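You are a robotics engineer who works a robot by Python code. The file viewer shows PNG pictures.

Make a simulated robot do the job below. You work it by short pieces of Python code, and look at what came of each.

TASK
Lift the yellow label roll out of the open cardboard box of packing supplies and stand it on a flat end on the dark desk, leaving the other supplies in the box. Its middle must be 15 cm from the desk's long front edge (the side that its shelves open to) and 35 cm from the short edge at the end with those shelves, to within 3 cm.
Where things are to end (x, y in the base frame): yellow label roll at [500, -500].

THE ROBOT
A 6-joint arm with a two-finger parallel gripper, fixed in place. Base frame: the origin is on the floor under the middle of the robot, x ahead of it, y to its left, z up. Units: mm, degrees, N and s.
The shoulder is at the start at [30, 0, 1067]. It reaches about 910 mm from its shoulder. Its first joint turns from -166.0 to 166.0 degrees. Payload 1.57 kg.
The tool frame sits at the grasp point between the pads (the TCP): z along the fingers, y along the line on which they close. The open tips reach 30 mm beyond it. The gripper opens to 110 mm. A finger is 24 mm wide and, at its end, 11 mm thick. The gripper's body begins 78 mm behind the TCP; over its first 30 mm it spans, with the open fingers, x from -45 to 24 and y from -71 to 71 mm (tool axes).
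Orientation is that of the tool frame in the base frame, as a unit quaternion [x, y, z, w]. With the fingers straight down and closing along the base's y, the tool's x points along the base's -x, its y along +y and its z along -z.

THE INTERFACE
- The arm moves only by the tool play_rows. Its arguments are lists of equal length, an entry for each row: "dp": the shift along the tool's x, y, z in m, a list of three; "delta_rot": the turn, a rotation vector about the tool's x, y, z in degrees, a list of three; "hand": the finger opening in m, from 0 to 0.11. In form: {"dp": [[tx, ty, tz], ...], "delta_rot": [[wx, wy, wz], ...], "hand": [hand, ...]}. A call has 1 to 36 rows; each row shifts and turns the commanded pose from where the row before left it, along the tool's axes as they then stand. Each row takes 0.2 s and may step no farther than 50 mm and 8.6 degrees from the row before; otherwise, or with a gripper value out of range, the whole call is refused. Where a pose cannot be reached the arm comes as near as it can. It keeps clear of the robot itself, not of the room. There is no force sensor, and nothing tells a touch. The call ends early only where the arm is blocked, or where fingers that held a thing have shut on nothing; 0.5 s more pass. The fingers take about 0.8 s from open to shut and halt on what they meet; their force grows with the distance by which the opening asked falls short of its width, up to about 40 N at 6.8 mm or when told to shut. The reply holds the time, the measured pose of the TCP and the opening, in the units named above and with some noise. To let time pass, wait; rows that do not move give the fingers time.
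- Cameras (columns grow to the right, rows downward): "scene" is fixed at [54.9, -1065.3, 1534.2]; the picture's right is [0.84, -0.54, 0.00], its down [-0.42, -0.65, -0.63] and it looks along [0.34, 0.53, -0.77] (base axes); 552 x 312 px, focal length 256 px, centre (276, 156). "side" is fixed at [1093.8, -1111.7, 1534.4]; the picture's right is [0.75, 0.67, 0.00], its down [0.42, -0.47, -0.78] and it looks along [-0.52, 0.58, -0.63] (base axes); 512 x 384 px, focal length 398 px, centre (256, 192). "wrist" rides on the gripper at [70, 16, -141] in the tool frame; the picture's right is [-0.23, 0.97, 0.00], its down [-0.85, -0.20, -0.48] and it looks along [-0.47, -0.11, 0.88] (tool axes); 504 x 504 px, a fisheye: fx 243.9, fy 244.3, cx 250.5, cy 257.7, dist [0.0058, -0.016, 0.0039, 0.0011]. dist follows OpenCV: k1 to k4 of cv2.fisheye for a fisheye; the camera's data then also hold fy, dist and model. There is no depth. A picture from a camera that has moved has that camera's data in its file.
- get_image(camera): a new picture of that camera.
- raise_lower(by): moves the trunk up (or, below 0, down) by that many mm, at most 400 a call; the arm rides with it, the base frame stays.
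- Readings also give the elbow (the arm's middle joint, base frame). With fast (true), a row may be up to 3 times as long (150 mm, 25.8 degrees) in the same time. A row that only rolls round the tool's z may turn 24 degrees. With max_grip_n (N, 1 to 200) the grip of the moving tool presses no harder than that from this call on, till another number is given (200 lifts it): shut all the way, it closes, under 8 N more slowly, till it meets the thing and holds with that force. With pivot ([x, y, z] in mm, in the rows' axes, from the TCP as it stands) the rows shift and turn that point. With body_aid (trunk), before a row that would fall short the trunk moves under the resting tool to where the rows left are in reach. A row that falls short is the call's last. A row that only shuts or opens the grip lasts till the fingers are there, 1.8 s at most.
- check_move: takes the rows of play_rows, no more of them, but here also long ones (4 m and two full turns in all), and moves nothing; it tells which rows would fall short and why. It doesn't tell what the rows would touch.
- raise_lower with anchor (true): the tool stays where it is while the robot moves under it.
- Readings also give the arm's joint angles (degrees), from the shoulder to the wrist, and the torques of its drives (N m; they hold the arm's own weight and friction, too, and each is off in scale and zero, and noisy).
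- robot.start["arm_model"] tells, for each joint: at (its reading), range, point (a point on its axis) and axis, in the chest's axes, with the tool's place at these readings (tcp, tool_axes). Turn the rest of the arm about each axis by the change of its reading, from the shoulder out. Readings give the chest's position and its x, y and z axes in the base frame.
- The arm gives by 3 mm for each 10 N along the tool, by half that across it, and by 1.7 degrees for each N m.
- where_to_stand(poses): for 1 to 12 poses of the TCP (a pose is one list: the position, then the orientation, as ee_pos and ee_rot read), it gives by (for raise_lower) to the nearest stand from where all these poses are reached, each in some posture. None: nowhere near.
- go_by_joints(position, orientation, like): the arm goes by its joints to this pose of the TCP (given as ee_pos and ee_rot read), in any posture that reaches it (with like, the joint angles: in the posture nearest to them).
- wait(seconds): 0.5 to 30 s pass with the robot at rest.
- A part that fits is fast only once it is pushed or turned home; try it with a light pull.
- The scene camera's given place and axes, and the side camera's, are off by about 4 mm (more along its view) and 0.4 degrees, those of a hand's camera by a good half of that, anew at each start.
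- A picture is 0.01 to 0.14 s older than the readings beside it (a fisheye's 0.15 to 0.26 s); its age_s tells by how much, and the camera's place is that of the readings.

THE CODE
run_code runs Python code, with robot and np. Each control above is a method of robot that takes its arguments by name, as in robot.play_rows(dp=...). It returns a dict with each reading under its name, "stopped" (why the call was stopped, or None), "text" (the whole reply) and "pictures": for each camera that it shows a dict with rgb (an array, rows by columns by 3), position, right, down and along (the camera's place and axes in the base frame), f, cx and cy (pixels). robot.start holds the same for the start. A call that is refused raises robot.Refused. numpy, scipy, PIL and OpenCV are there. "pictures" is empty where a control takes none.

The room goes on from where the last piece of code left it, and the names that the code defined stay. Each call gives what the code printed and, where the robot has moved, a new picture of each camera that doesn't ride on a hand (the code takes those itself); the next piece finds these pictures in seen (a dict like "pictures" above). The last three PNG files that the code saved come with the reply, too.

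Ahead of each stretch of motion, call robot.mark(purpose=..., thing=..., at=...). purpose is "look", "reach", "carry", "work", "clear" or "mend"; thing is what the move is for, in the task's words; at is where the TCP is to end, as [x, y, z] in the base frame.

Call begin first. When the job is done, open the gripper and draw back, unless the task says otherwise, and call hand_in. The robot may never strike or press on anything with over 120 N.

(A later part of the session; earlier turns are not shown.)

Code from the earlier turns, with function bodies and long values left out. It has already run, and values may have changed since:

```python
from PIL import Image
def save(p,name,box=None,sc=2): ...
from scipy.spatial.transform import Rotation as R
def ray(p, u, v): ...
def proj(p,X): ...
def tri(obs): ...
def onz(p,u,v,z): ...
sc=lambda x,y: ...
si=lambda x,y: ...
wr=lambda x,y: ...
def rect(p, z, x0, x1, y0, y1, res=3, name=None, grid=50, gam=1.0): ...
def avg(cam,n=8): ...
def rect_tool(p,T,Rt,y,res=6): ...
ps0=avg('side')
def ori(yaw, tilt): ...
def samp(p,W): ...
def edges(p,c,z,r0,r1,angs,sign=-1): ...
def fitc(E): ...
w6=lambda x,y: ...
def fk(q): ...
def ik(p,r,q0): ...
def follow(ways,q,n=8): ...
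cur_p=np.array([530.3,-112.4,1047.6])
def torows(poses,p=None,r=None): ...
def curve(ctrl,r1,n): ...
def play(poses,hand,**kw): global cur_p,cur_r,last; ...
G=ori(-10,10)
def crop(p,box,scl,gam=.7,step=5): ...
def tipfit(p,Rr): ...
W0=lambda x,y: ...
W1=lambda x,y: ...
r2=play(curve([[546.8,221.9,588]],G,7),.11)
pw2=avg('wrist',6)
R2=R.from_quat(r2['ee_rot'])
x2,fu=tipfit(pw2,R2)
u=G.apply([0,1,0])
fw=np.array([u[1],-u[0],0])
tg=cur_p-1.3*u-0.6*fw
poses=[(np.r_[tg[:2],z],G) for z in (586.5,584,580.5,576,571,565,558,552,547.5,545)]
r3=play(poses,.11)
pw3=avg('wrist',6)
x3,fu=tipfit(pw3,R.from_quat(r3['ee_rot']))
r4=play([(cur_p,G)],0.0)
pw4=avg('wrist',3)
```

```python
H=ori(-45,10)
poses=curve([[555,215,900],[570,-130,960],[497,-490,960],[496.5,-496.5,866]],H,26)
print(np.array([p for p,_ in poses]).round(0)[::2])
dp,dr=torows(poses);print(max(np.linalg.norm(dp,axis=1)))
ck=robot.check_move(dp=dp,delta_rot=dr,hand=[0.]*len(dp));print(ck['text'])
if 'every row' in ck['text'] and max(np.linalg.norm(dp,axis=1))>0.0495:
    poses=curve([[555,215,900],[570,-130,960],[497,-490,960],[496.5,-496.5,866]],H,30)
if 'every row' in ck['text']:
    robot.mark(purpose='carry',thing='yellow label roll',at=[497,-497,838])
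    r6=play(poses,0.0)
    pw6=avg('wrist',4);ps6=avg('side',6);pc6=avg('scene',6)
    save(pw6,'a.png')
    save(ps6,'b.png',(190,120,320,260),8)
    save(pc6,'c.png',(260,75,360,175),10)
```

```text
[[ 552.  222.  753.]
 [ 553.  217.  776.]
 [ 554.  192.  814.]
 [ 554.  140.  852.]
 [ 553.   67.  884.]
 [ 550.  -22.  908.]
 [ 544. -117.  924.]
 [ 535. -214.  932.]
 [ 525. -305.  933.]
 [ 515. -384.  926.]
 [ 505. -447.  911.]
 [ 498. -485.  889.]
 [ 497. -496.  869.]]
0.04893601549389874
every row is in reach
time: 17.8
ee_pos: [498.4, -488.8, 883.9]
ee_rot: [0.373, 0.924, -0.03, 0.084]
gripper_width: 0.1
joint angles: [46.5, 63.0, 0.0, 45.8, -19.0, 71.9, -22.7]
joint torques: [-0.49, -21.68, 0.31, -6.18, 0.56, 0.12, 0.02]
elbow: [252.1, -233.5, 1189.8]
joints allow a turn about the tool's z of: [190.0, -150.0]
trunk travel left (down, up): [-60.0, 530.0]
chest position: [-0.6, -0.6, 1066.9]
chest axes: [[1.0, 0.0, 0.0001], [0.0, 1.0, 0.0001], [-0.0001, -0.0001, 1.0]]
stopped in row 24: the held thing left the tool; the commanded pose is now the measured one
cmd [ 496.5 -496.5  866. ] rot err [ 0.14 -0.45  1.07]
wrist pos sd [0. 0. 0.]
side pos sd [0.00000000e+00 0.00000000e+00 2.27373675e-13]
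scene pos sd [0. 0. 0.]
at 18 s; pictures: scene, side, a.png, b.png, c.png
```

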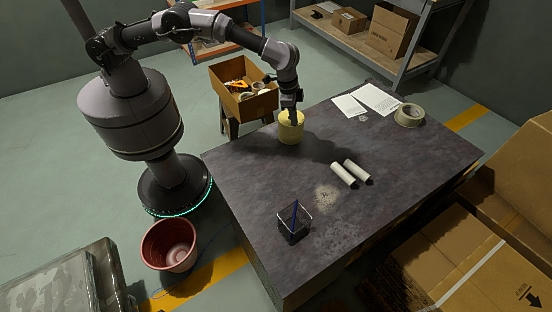

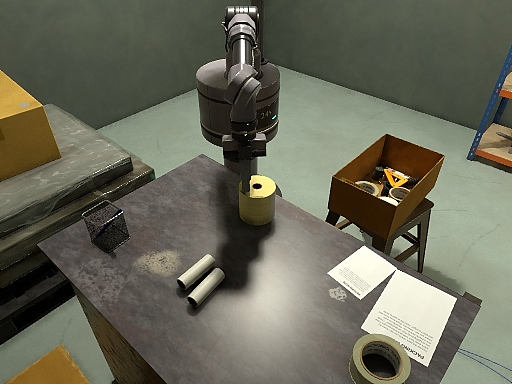

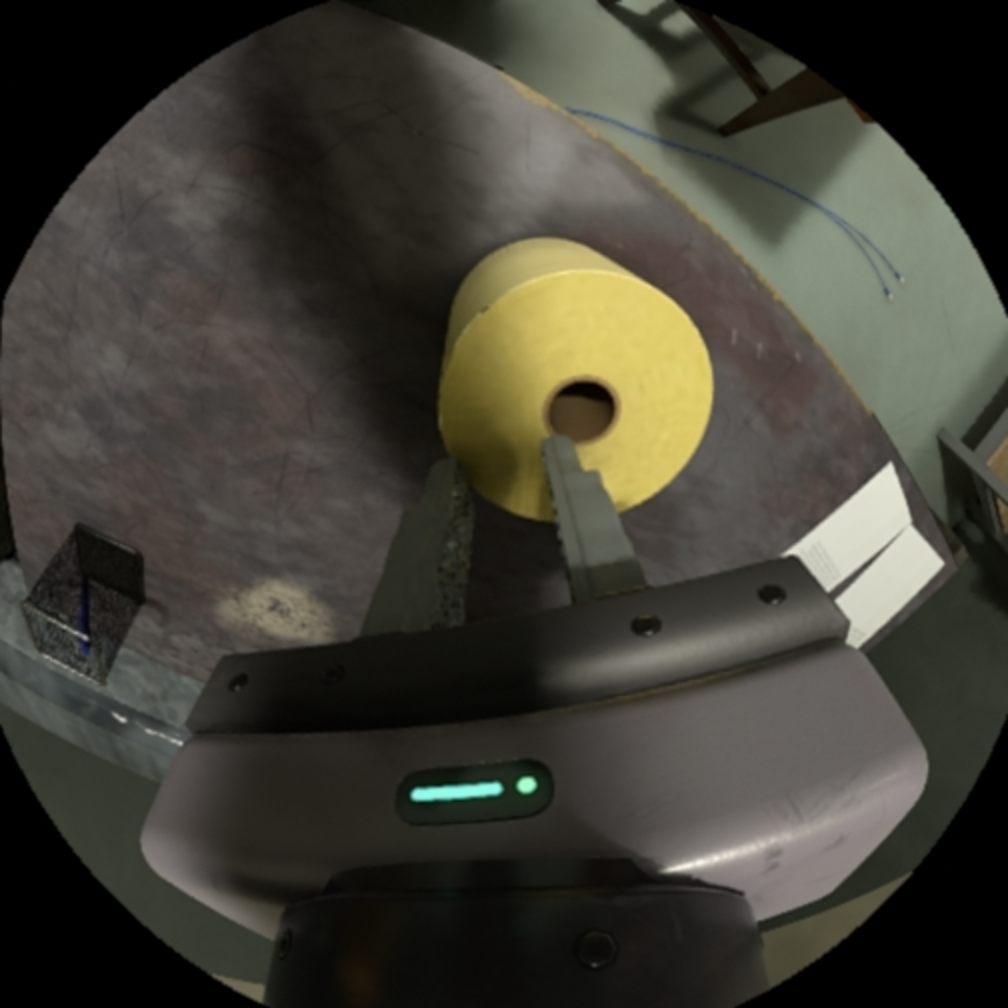

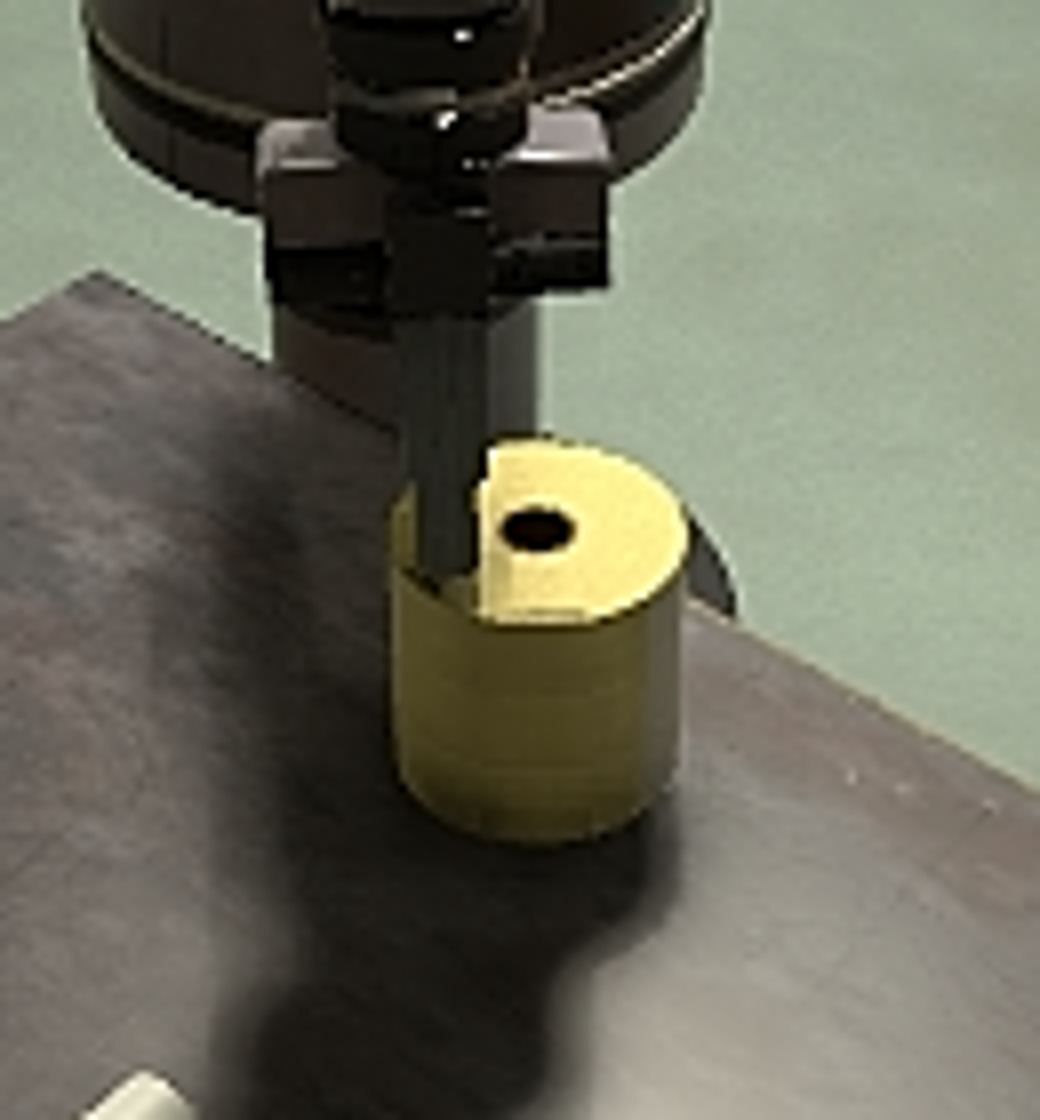

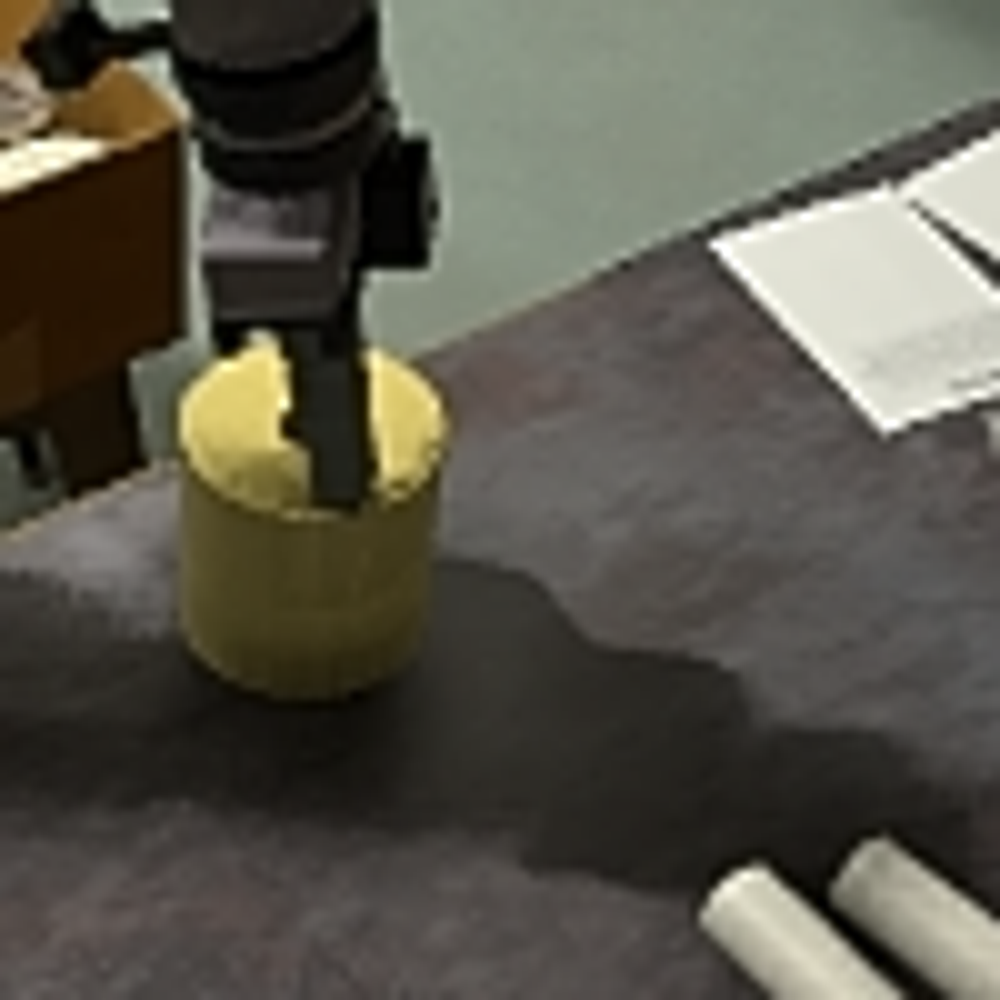

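```python
cur_p=np.array(r6['ee_pos']);cur_r=R.from_quat(r6['ee_rot'])
pw7=avg('wrist',5);ps7=avg('side',5);pc7=avg('scene',5)
for z in (841,845,849,853):
    c=onz(pw7,291,205,z)
    print(z,'w',fitc(edges(pw7,c,z,46,60,range(0,250,4))),'side',fitc(edges(ps7,onz(ps7,190+537/8,120+528/8,z),z,46,60,range(-50,140,4))),onz(ps7,190+537/8,120+528/8,z),'scene',onz(pc7,260+31.3,75+42.5,z))
save(pw7,'a.png')
save(ps7,'b.png',(190,120,320,260),8)
```

```text
wrist pos sd [0. 0. 0.]
side pos sd [0. 0. 0.]
scene pos sd [0. 0. 0.]
841 w (array([ 521.02, -461.79,   55.83]), np.float64(0.12)) side (array([ 509.38, -451.54,   52.06]), np.float64(0.29)) [ 507.8 -450.9  841. ] scene [ 518.3 -452.   841. ]
845 w (array([ 519.13, -460.64,   54.53]), np.float64(0.14)) side (array([ 512.76, -455.34,   51.75]), np.float64(0.3)) [ 511.2 -454.7  845. ] scene [ 515.6 -455.5  845. ]
849 w (array([ 517.24, -459.47,   53.22]), np.float64(0.19)) side (array([ 516.11, -459.17,   51.47]), np.float64(0.29)) [ 514.6 -458.5  849. ] scene [ 512.9 -459.1  849. ]
853 w (array([ 515.32, -458.29,   51.93]), np.float64(0.19)) side (array([ 519.5 , -462.97,   51.15]), np.float64(0.29)) [ 517.9 -462.3  853. ] scene [ 510.3 -462.6  853. ]
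at 18 s; pictures: a.png, b.png
```

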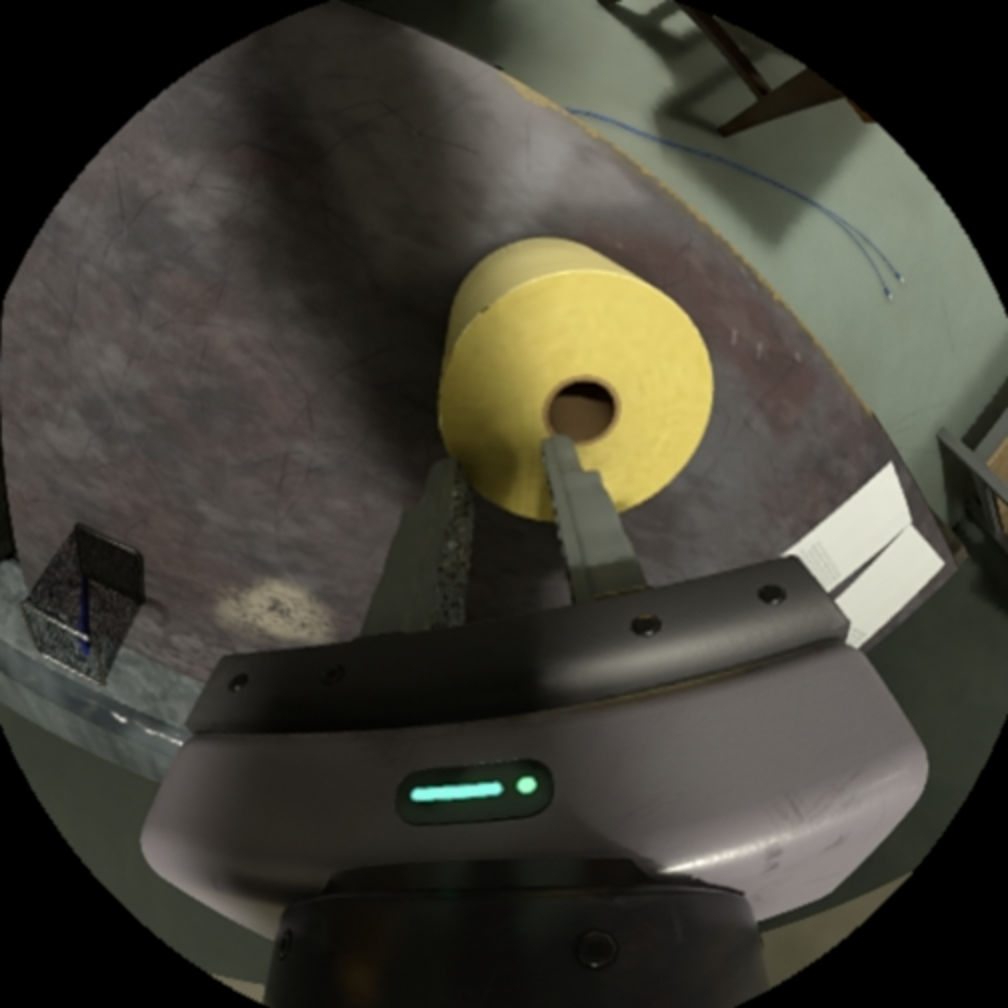

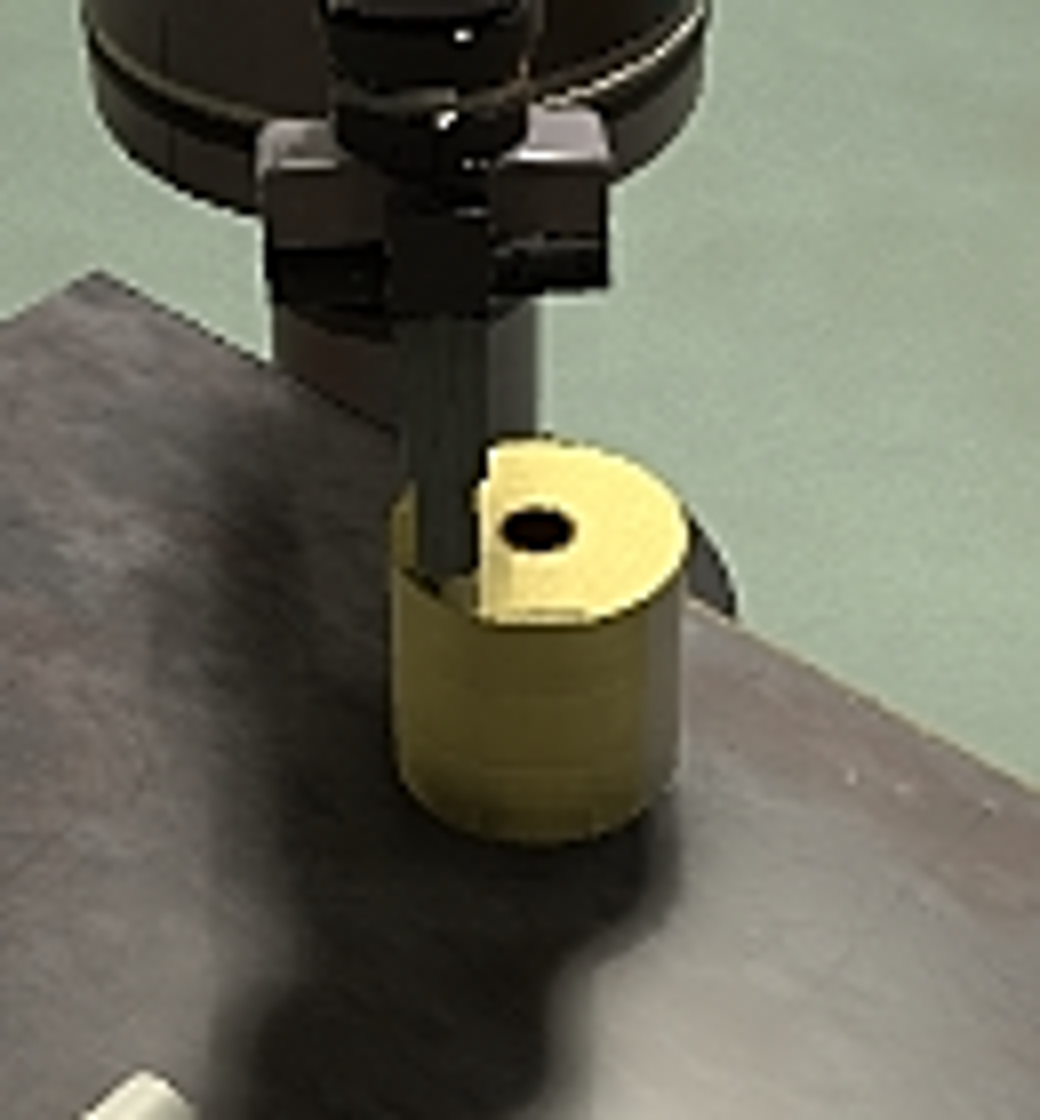

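```python
robot.mark(purpose='mend',thing='yellow label roll',at=[515,-458,812])
poses=curve([[500,-485,892],[513.5,-456.5,888]],H,7)
r8=play(poses,[.02,.05,.08,.11,.11,.11,.11])
pw8=avg('wrist',6)
x8,fu=tipfit(pw8,R.from_quat(r8['ee_rot']));print('tips',x8.round(2),fu.round(2))
u=H.apply([0,1,0]);fw=np.array([u[1],-u[0],0])
for z in (845,848,851,854):
    c,e=fitc(edges(pw8,onz(pw8,*proj(pw8,[516,-459,850])[0],z),z,45,61,range(-140,60,3)))
    h,e2=fitc(edges(pw8,c,z,6,20,range(0,360,10),1))
    d=np.r_[c[:2],z]-x8[:3]
    print(z,c,e,h,e2,'side',round(d@u,2),'fwd',round(d@fw,2))
save(pw8,'a.png',(110,110,400,340),4)
```

```text
time: 19.5
ee_pos: [513.3, -455.1, 887.4]
ee_rot: [0.381, 0.92, -0.03, 0.082]
gripper_width: 109.6
joint angles: [43.4, 59.5, 0.0, 52.0, -18.9, 68.6, -17.1]
joint torques: [1.05, -23.02, 0.18, -7.18, 0.04, -0.06, 0.0]
elbow: [258.5, -215.3, 1210.0]
joints allow a turn about the tool's z of: [190.0, -150.0]
trunk travel left (down, up): [-60.0, 530.0]
chest position: [-0.5, -0.5, 1066.9]
chest axes: [[1.0, 0.0, -0.0001], [0.0, 1.0, 0.0], [0.0001, 0.0, 1.0]]
cmd [ 513.5 -456.5  888. ] rot err [ 0.29 -0.31  0.04]
wrist pos sd [5.68434189e-14 0.00000000e+00 0.00000000e+00]
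tips [ 519.76 -460.08  863.7    10.78] [ 0.09  0.21 -0.12 -0.36 -0.34 -0.18  0.39  0.33]
845 [ 519.73 -461.87   55.2 ] 0.16 [ 520.64 -463.06   13.76] 0.44 side -1.28 fwd 1.25
848 [ 518.08 -460.34   54.69] 0.26 [ 519.55 -461.58   13.53] 0.45 side -1.37 fwd -1.0
851 [ 517.   -458.89   53.71] 0.27 [ 518.46 -460.1    13.28] 0.44 side -1.11 fwd -2.79
854 [ 515.93 -457.43   52.75] 0.26 [ 517.39 -458.62   13.04] 0.44 side -0.83 fwd -4.58
at 19 s; pictures: scene, side, a.png
```

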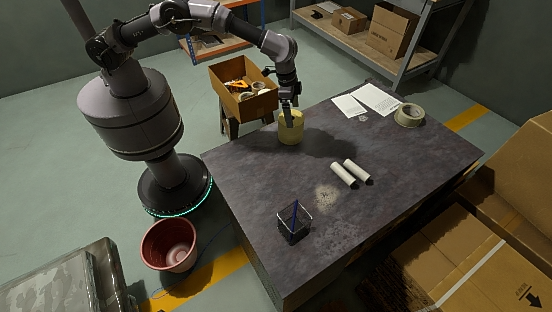

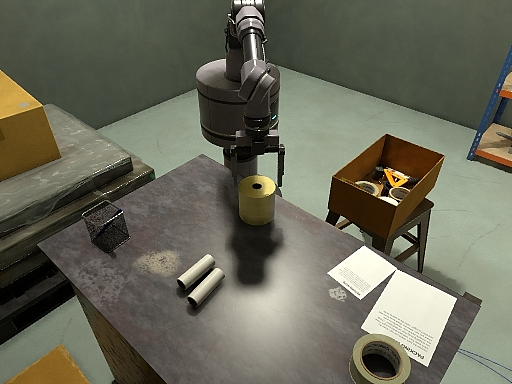

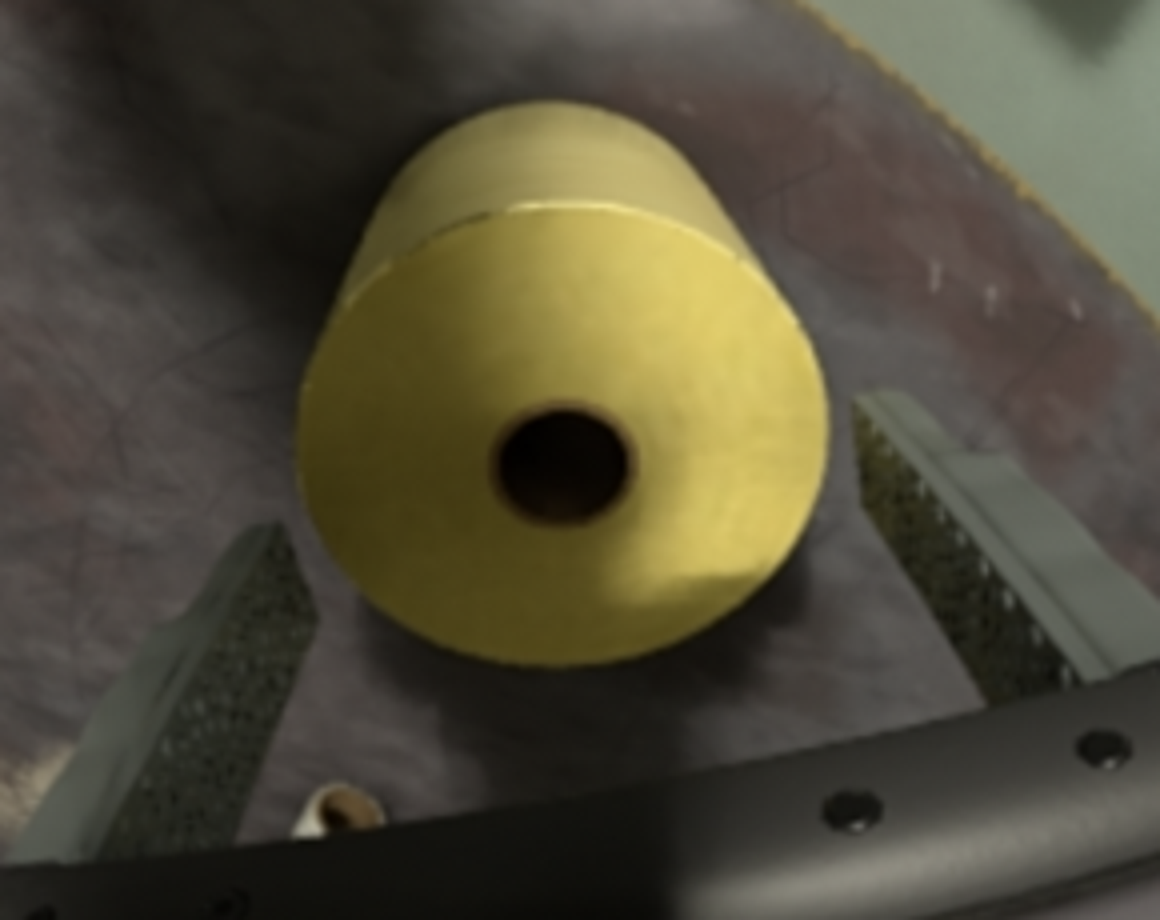

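```python
def yel(p):
    q=dict(p);a=np.asarray(p['rgb'],float);y=(a[...,0]+a[...,1])/2-a[...,2];q['rgb']=np.stack([y]*3,-1);return q
for z in (848,851,854):
    c=onz(pw8,*proj(pw8,[517,-459,850])[0],z)
    c,e=fitc(edges(yel(pw8),c,z,46,60,range(-150,62,3)))
    d=np.r_[c[:2],z]-x8[:3];d2=onz(pw8,110+563.5/4,110+465/4,z)-x8[:3]
    print(z,c,e,'side',round(d@u,2),'fwd',round(d@fw,2),'hole',round(d2@u,2),round(d2@fw,2))
```

```text
848 [ 519.13 -460.54   53.82] 0.11 side -0.77 fwd -0.12 hole -0.83 -0.52
851 [ 518.06 -459.08   52.85] 0.1 side -0.49 fwd -1.91 hole -0.62 -2.29
854 [ 516.98 -457.63   51.88] 0.1 side -0.23 fwd -3.7 hole -0.26 -4.06
at 19 s; pictures: none, as the robot has not moved
```

```python
b=cur_p-0.5*u
zs=(886,882,877,871,863,852,840,828,817,809,806)
poses=[(np.r_[(b+3*fw*(888-z)/82)[:2],z],H) for z in zs]
r9=play(poses,.11)
pw9=avg('wrist',3);ps9=avg('side',3);pc9=avg('scene',3)
save(pw9,'a.png',(90,110,420,360),3)
save(ps9,'b.png',(200,130,310,240),8)
save(pc9,'c.png',(260,85,330,155),12)
```

```text
time: 22.0
ee_pos: [515.5, -457.7, 804.6]
ee_rot: [0.382, 0.92, -0.031, 0.08]
gripper_width: 109.6
joint angles: [43.4, 67.7, 0.0, 50.8, -16.4, 60.4, -14.4]
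joint torques: [0.92, -24.41, 0.11, -6.55, 0.13, -0.22, 0.05]
elbow: [270.4, -228.0, 1164.9]
joints allow a turn about the tool's z of: [180.0, -150.0]
trunk travel left (down, up): [-60.0, 530.0]
chest position: [-0.5, -0.5, 1066.9]
chest axes: [[1.0, 0.0, -0.0001], [0.0, 1.0, 0.0], [0.0001, 0.0, 1.0]]
cmd [ 515.26776695 -458.97487373  806.        ] rot err [ 0.28 -0.05 -0.08]
wrist pos sd [0. 0. 0.]
side pos sd [0.00000000e+00 0.00000000e+00 2.27373675e-13]
scene pos sd [0. 0. 0.]
at 22 s; pictures: scene, side, a.png, b.png, c.png
```

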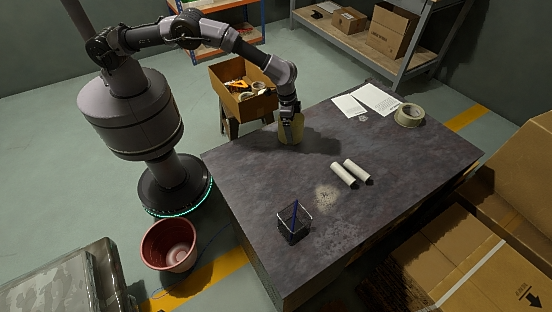

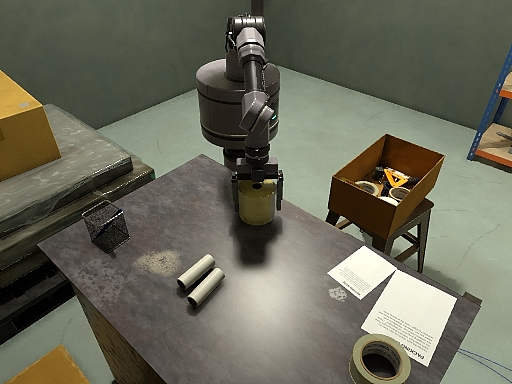

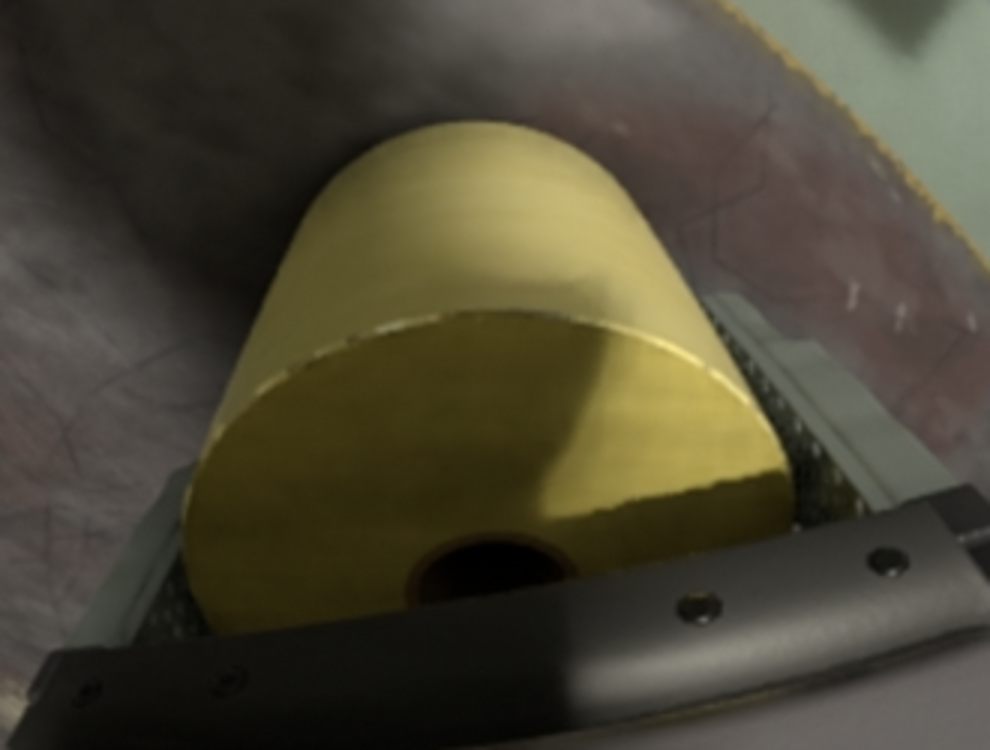

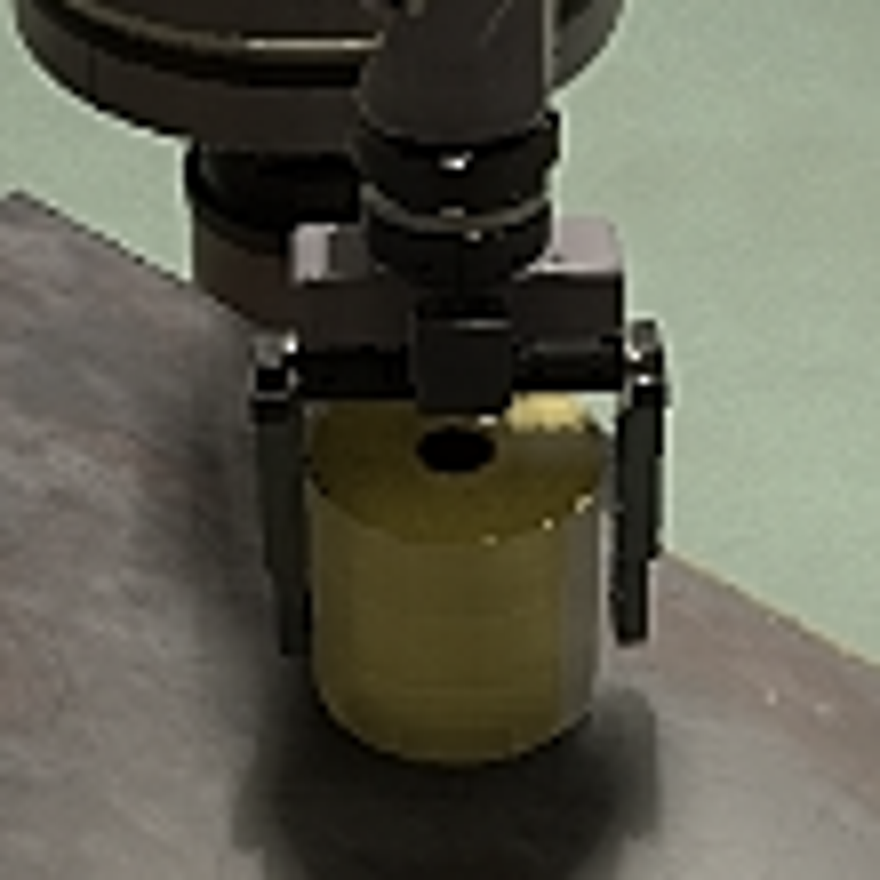

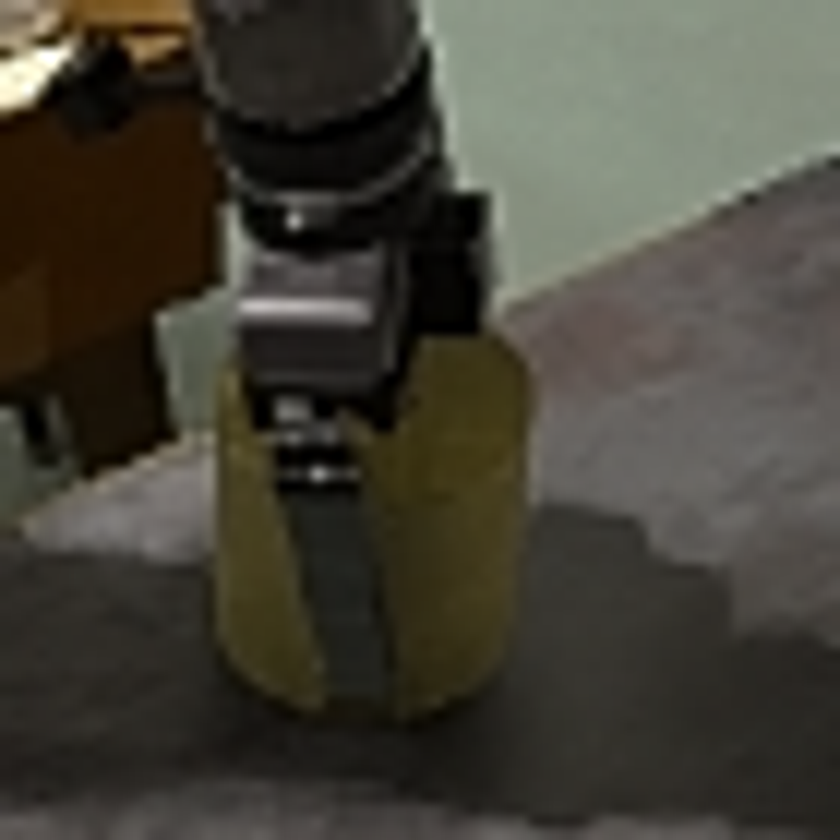

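```python
r10=play([(cur_p,H)],0.0)
if 98<r10['gripper_width']<108:
    a=cur_p.copy();e=a+np.array([-16.5,-41,0])
    robot.mark(purpose='mend',thing='yellow label roll',at=e.round(0).tolist())
    r11=play(curve([a+[0,0,20],e+[0,0,20],e],H,11),0.0)
    pw11=avg('wrist',3);ps11=avg('side',3);pc11=avg('scene',3)
    save(pw11,'a.png',(90,110,420,360),3)
    save(ps11,'b.png',(190,130,300,240),8)
    save(pc11,'c.png',(260,85,330,165),11)
```

```text
time: 23.1
ee_pos: [514.7, -458.9, 804.1]
ee_rot: [0.383, 0.92, -0.032, 0.08]
gripper_width: 103.4
joint angles: [43.4, 67.7, 0.0, 50.9, -16.4, 60.3, -14.3]
joint torques: [0.78, -24.52, 0.23, -7.36, 0.15, -0.01, -0.16]
elbow: [270.4, -228.0, 1164.9]
joints allow a turn about the tool's z of: [180.0, -150.0]
trunk travel left (down, up): [-60.0, 530.0]
chest position: [-0.7, -0.4, 1066.9]
chest axes: [[1.0, 0.0, 0.0001], [0.0, 1.0, -0.0001], [-0.0001, 0.0001, 1.0]]
cmd [ 515.26776695 -458.97487373  806.        ] rot err [ 0.18 -0.01 -0.19]
time: 25.7
ee_pos: [499.7, -498.5, 805.0]
ee_rot: [0.383, 0.92, -0.032, 0.081]
gripper_width: 103.4
joint angles: [46.9, 72.2, 0.0, 41.3, -17.6, 66.4, -20.1]
joint torques: [0.44, -29.43, 0.26, -8.73, 0.09, -0.35, 0.04]
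elbow: [261.3, -248.7, 1139.3]
joints allow a turn about the tool's z of: [190.0, -150.0]
trunk travel left (down, up): [-60.0, 530.0]
chest position: [-0.3, -0.9, 1066.9]
chest axes: [[1.0, 0.0, -0.0003], [0.0, 1.0, 0.0004], [0.0003, -0.0004, 1.0]]
cmd [ 498.76776695 -499.97487373  806.        ] rot err [ 0.14 -0.12 -0.19]
wrist pos sd [0. 0. 0.]
side pos sd [0.00000000e+00 0.00000000e+00 2.27373675e-13]
scene pos sd [0. 0. 0.]
at 26 s; pictures: scene, side, a.png, b.png, c.png
```

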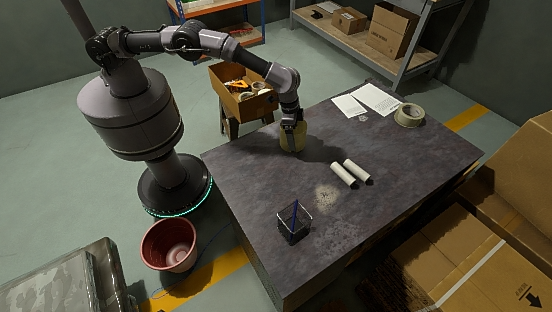

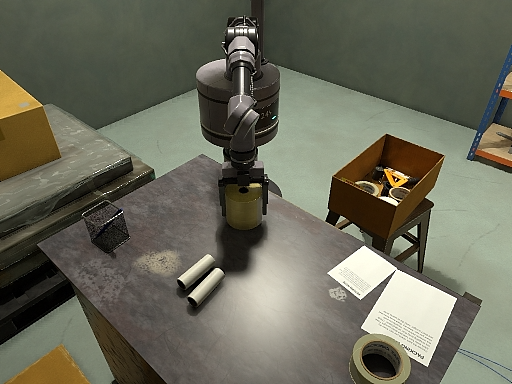

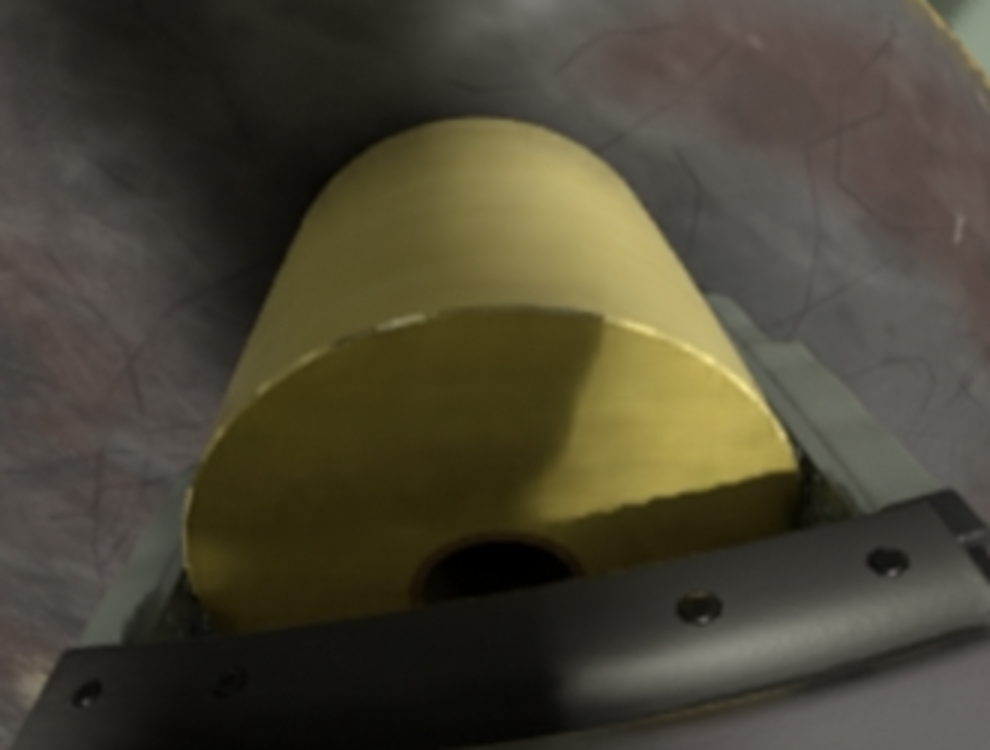

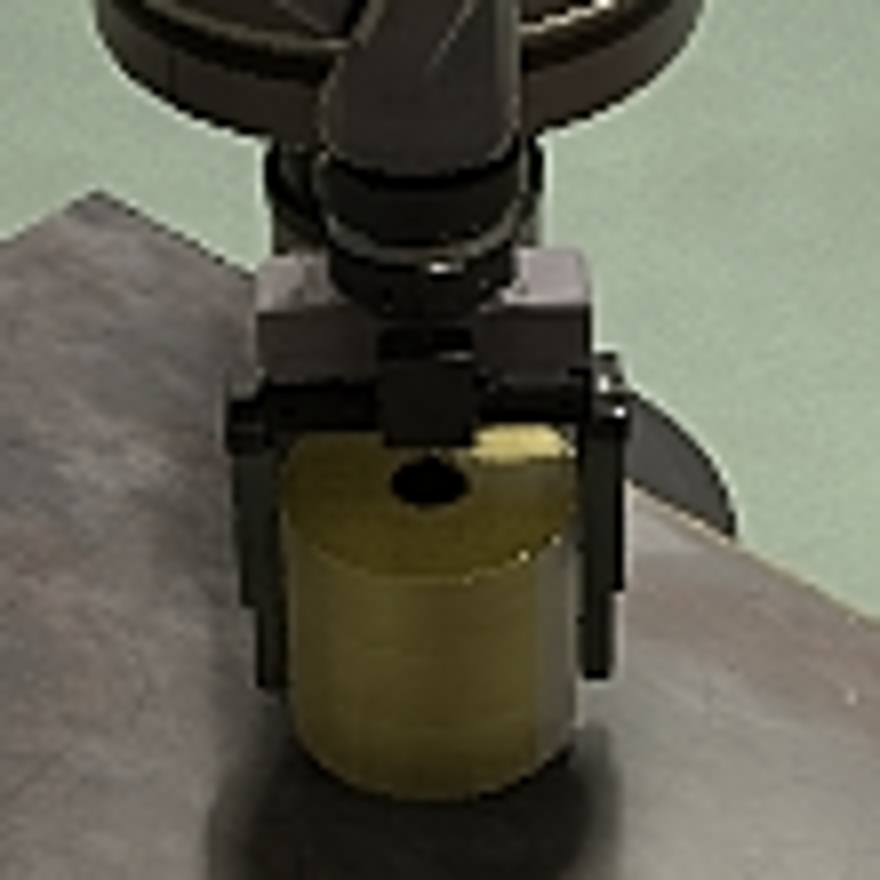

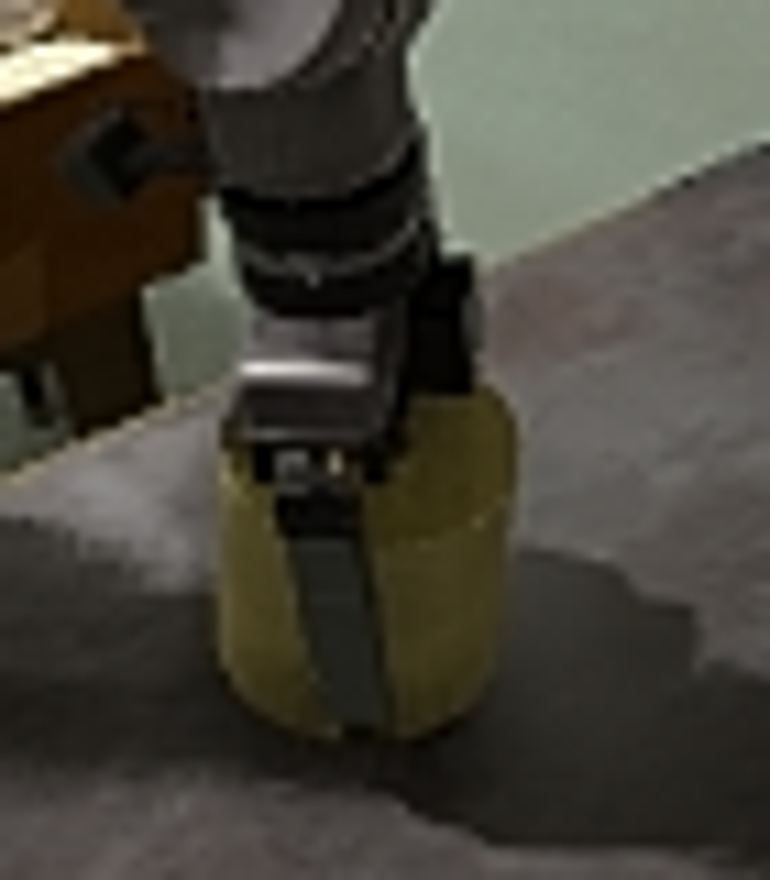

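```python
play([(cur_p+[0,0,-1.5],H)],0.0)
out=cur_p+H.apply([0,0,-170])
robot.mark(purpose='clear',thing='yellow label roll',at=out.round(0).tolist())
r12=play([(cur_p.copy(),H)]+curve([out],H,12),0.11)
pwf=avg('wrist',4);psf=avg('side',5);pcf=avg('scene',5)
for nm,p in (('wrist',pwf),('side',psf),('scene',pcf)):
    print(nm,fitc(edges(p,(500,-500),849,5,22,range(0,360,10),1)))
save(pwf,'a.png')
Image.fromarray(np.hstack([crop(ps0,(320,125,450,255),5),crop(psf,(320,125,450,255),5)])).save('b.png')
save(psf,'c.png',(20,60,512,384),2.4)
```

```text
time: 26.0
ee_pos: [499.7, -498.3, 804.8]
ee_rot: [0.382, 0.92, -0.033, 0.081]
gripper_width: 103.4
joint angles: [46.9, 72.2, 0.0, 41.3, -17.6, 66.4, -20.1]
joint torques: [1.17, -26.09, 0.02, -7.67, -0.03, -0.01, 0.02]
elbow: [261.3, -248.7, 1139.3]
joints allow a turn about the tool's z of: [190.0, -150.0]
trunk travel left (down, up): [-60.0, 530.0]
chest position: [-0.3, -0.8, 1066.9]
chest axes: [[1.0, 0.0, -0.0003], [0.0, 1.0, 0.0003], [0.0003, -0.0003, 1.0]]
cmd [ 498.76776695 -499.97487373  804.5       ] rot err [ 0.02 -0.07 -0.09]
time: 29.5
ee_pos: [477.1, -479.7, 969.3]
ee_rot: [0.382, 0.92, -0.032, 0.081]
gripper_width: 109.9
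joint angles: [47.2, 52.9, 0.0, 50.0, -22.0, 79.5, -24.8]
joint torques: [1.08, -22.22, 0.0, -7.34, 0.02, -0.06, -0.02]
elbow: [233.8, -218.9, 1245.3]
joints allow a turn about the tool's z of: [190.0, -140.0]
trunk travel left (down, up): [-60.0, 530.0]
chest position: [-0.6, -0.4, 1066.9]
chest axes: [[1.0, 0.0, 0.0], [0.0, 1.0, -0.0001], [0.0, 0.0001, 1.0]]
cmd [ 477.89384028 -479.10094706  971.91731801] rot err [ 0.13 -0.12 -0.08]
wrist pos sd [0. 0. 0.]
side pos sd [0. 0. 0.]
scene pos sd [0. 0. 0.]
wrist (array([ 499.83, -498.73,   12.91]), np.float64(0.2))
side (array([ 499.57, -496.99,   13.05]), np.float64(0.31))
scene (array([ 495.73, -498.82,   12.74]), np.float64(0.45))
at 30 s; pictures: scene, side, a.png, b.png, c.png
```

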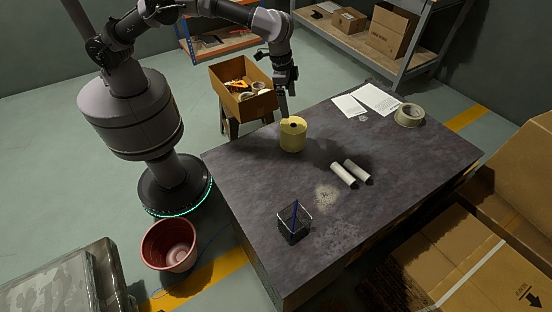

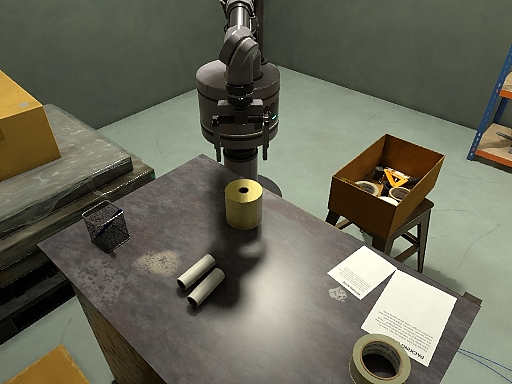

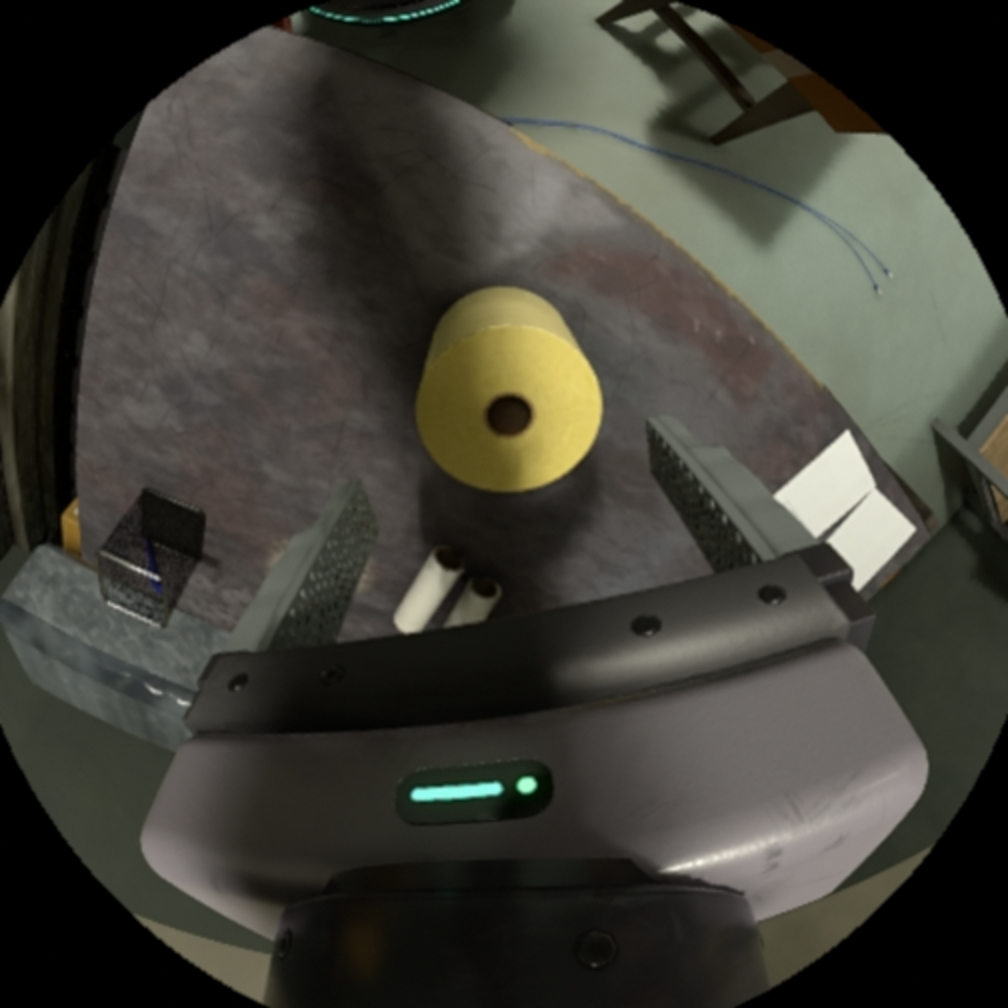

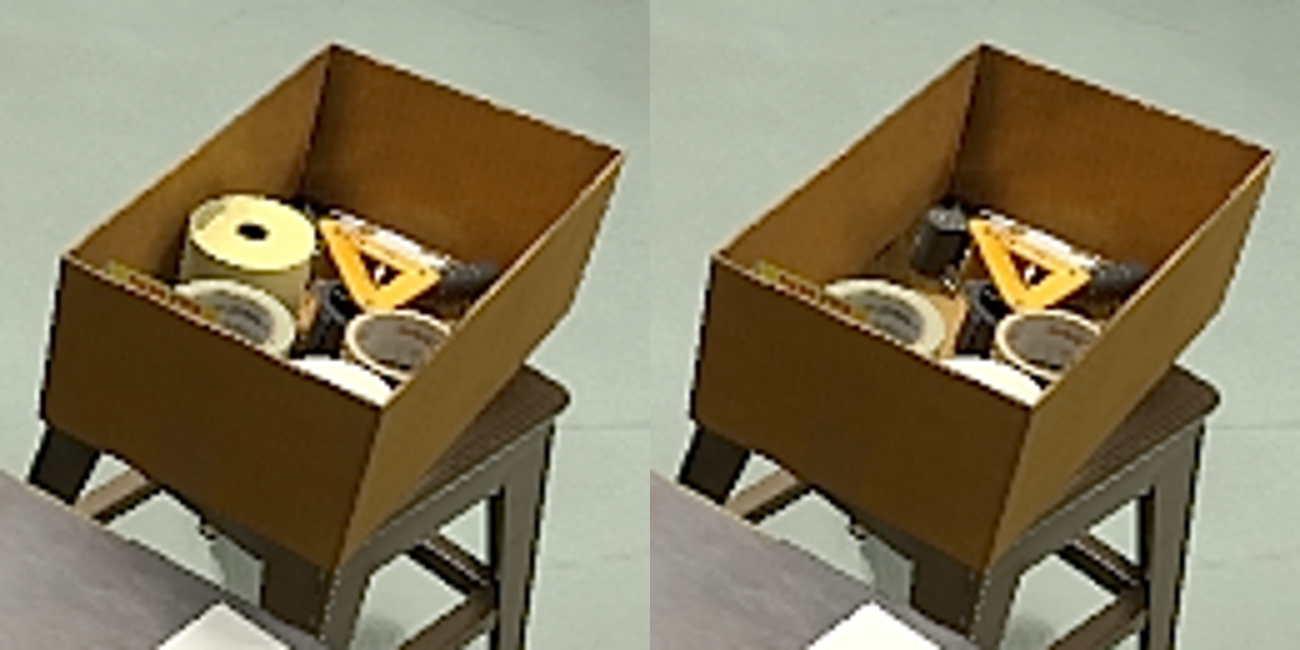

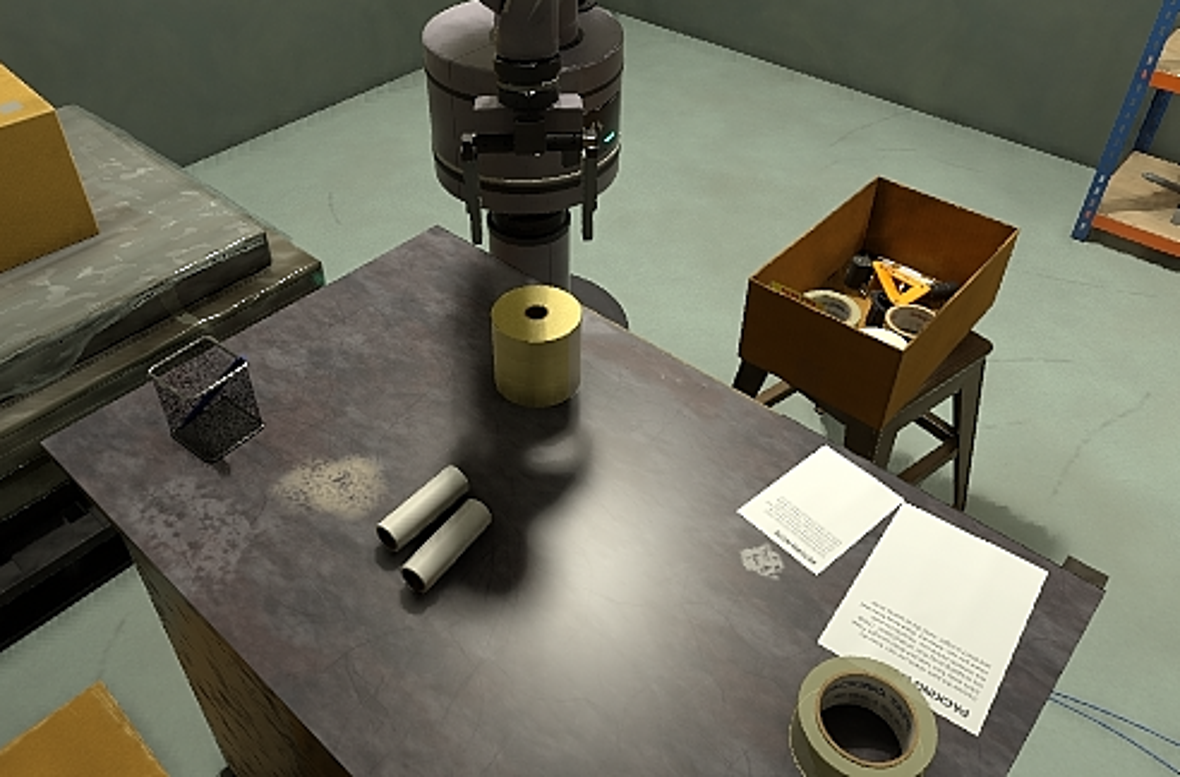

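Request:
hand_in()

```text
Handed in.
```

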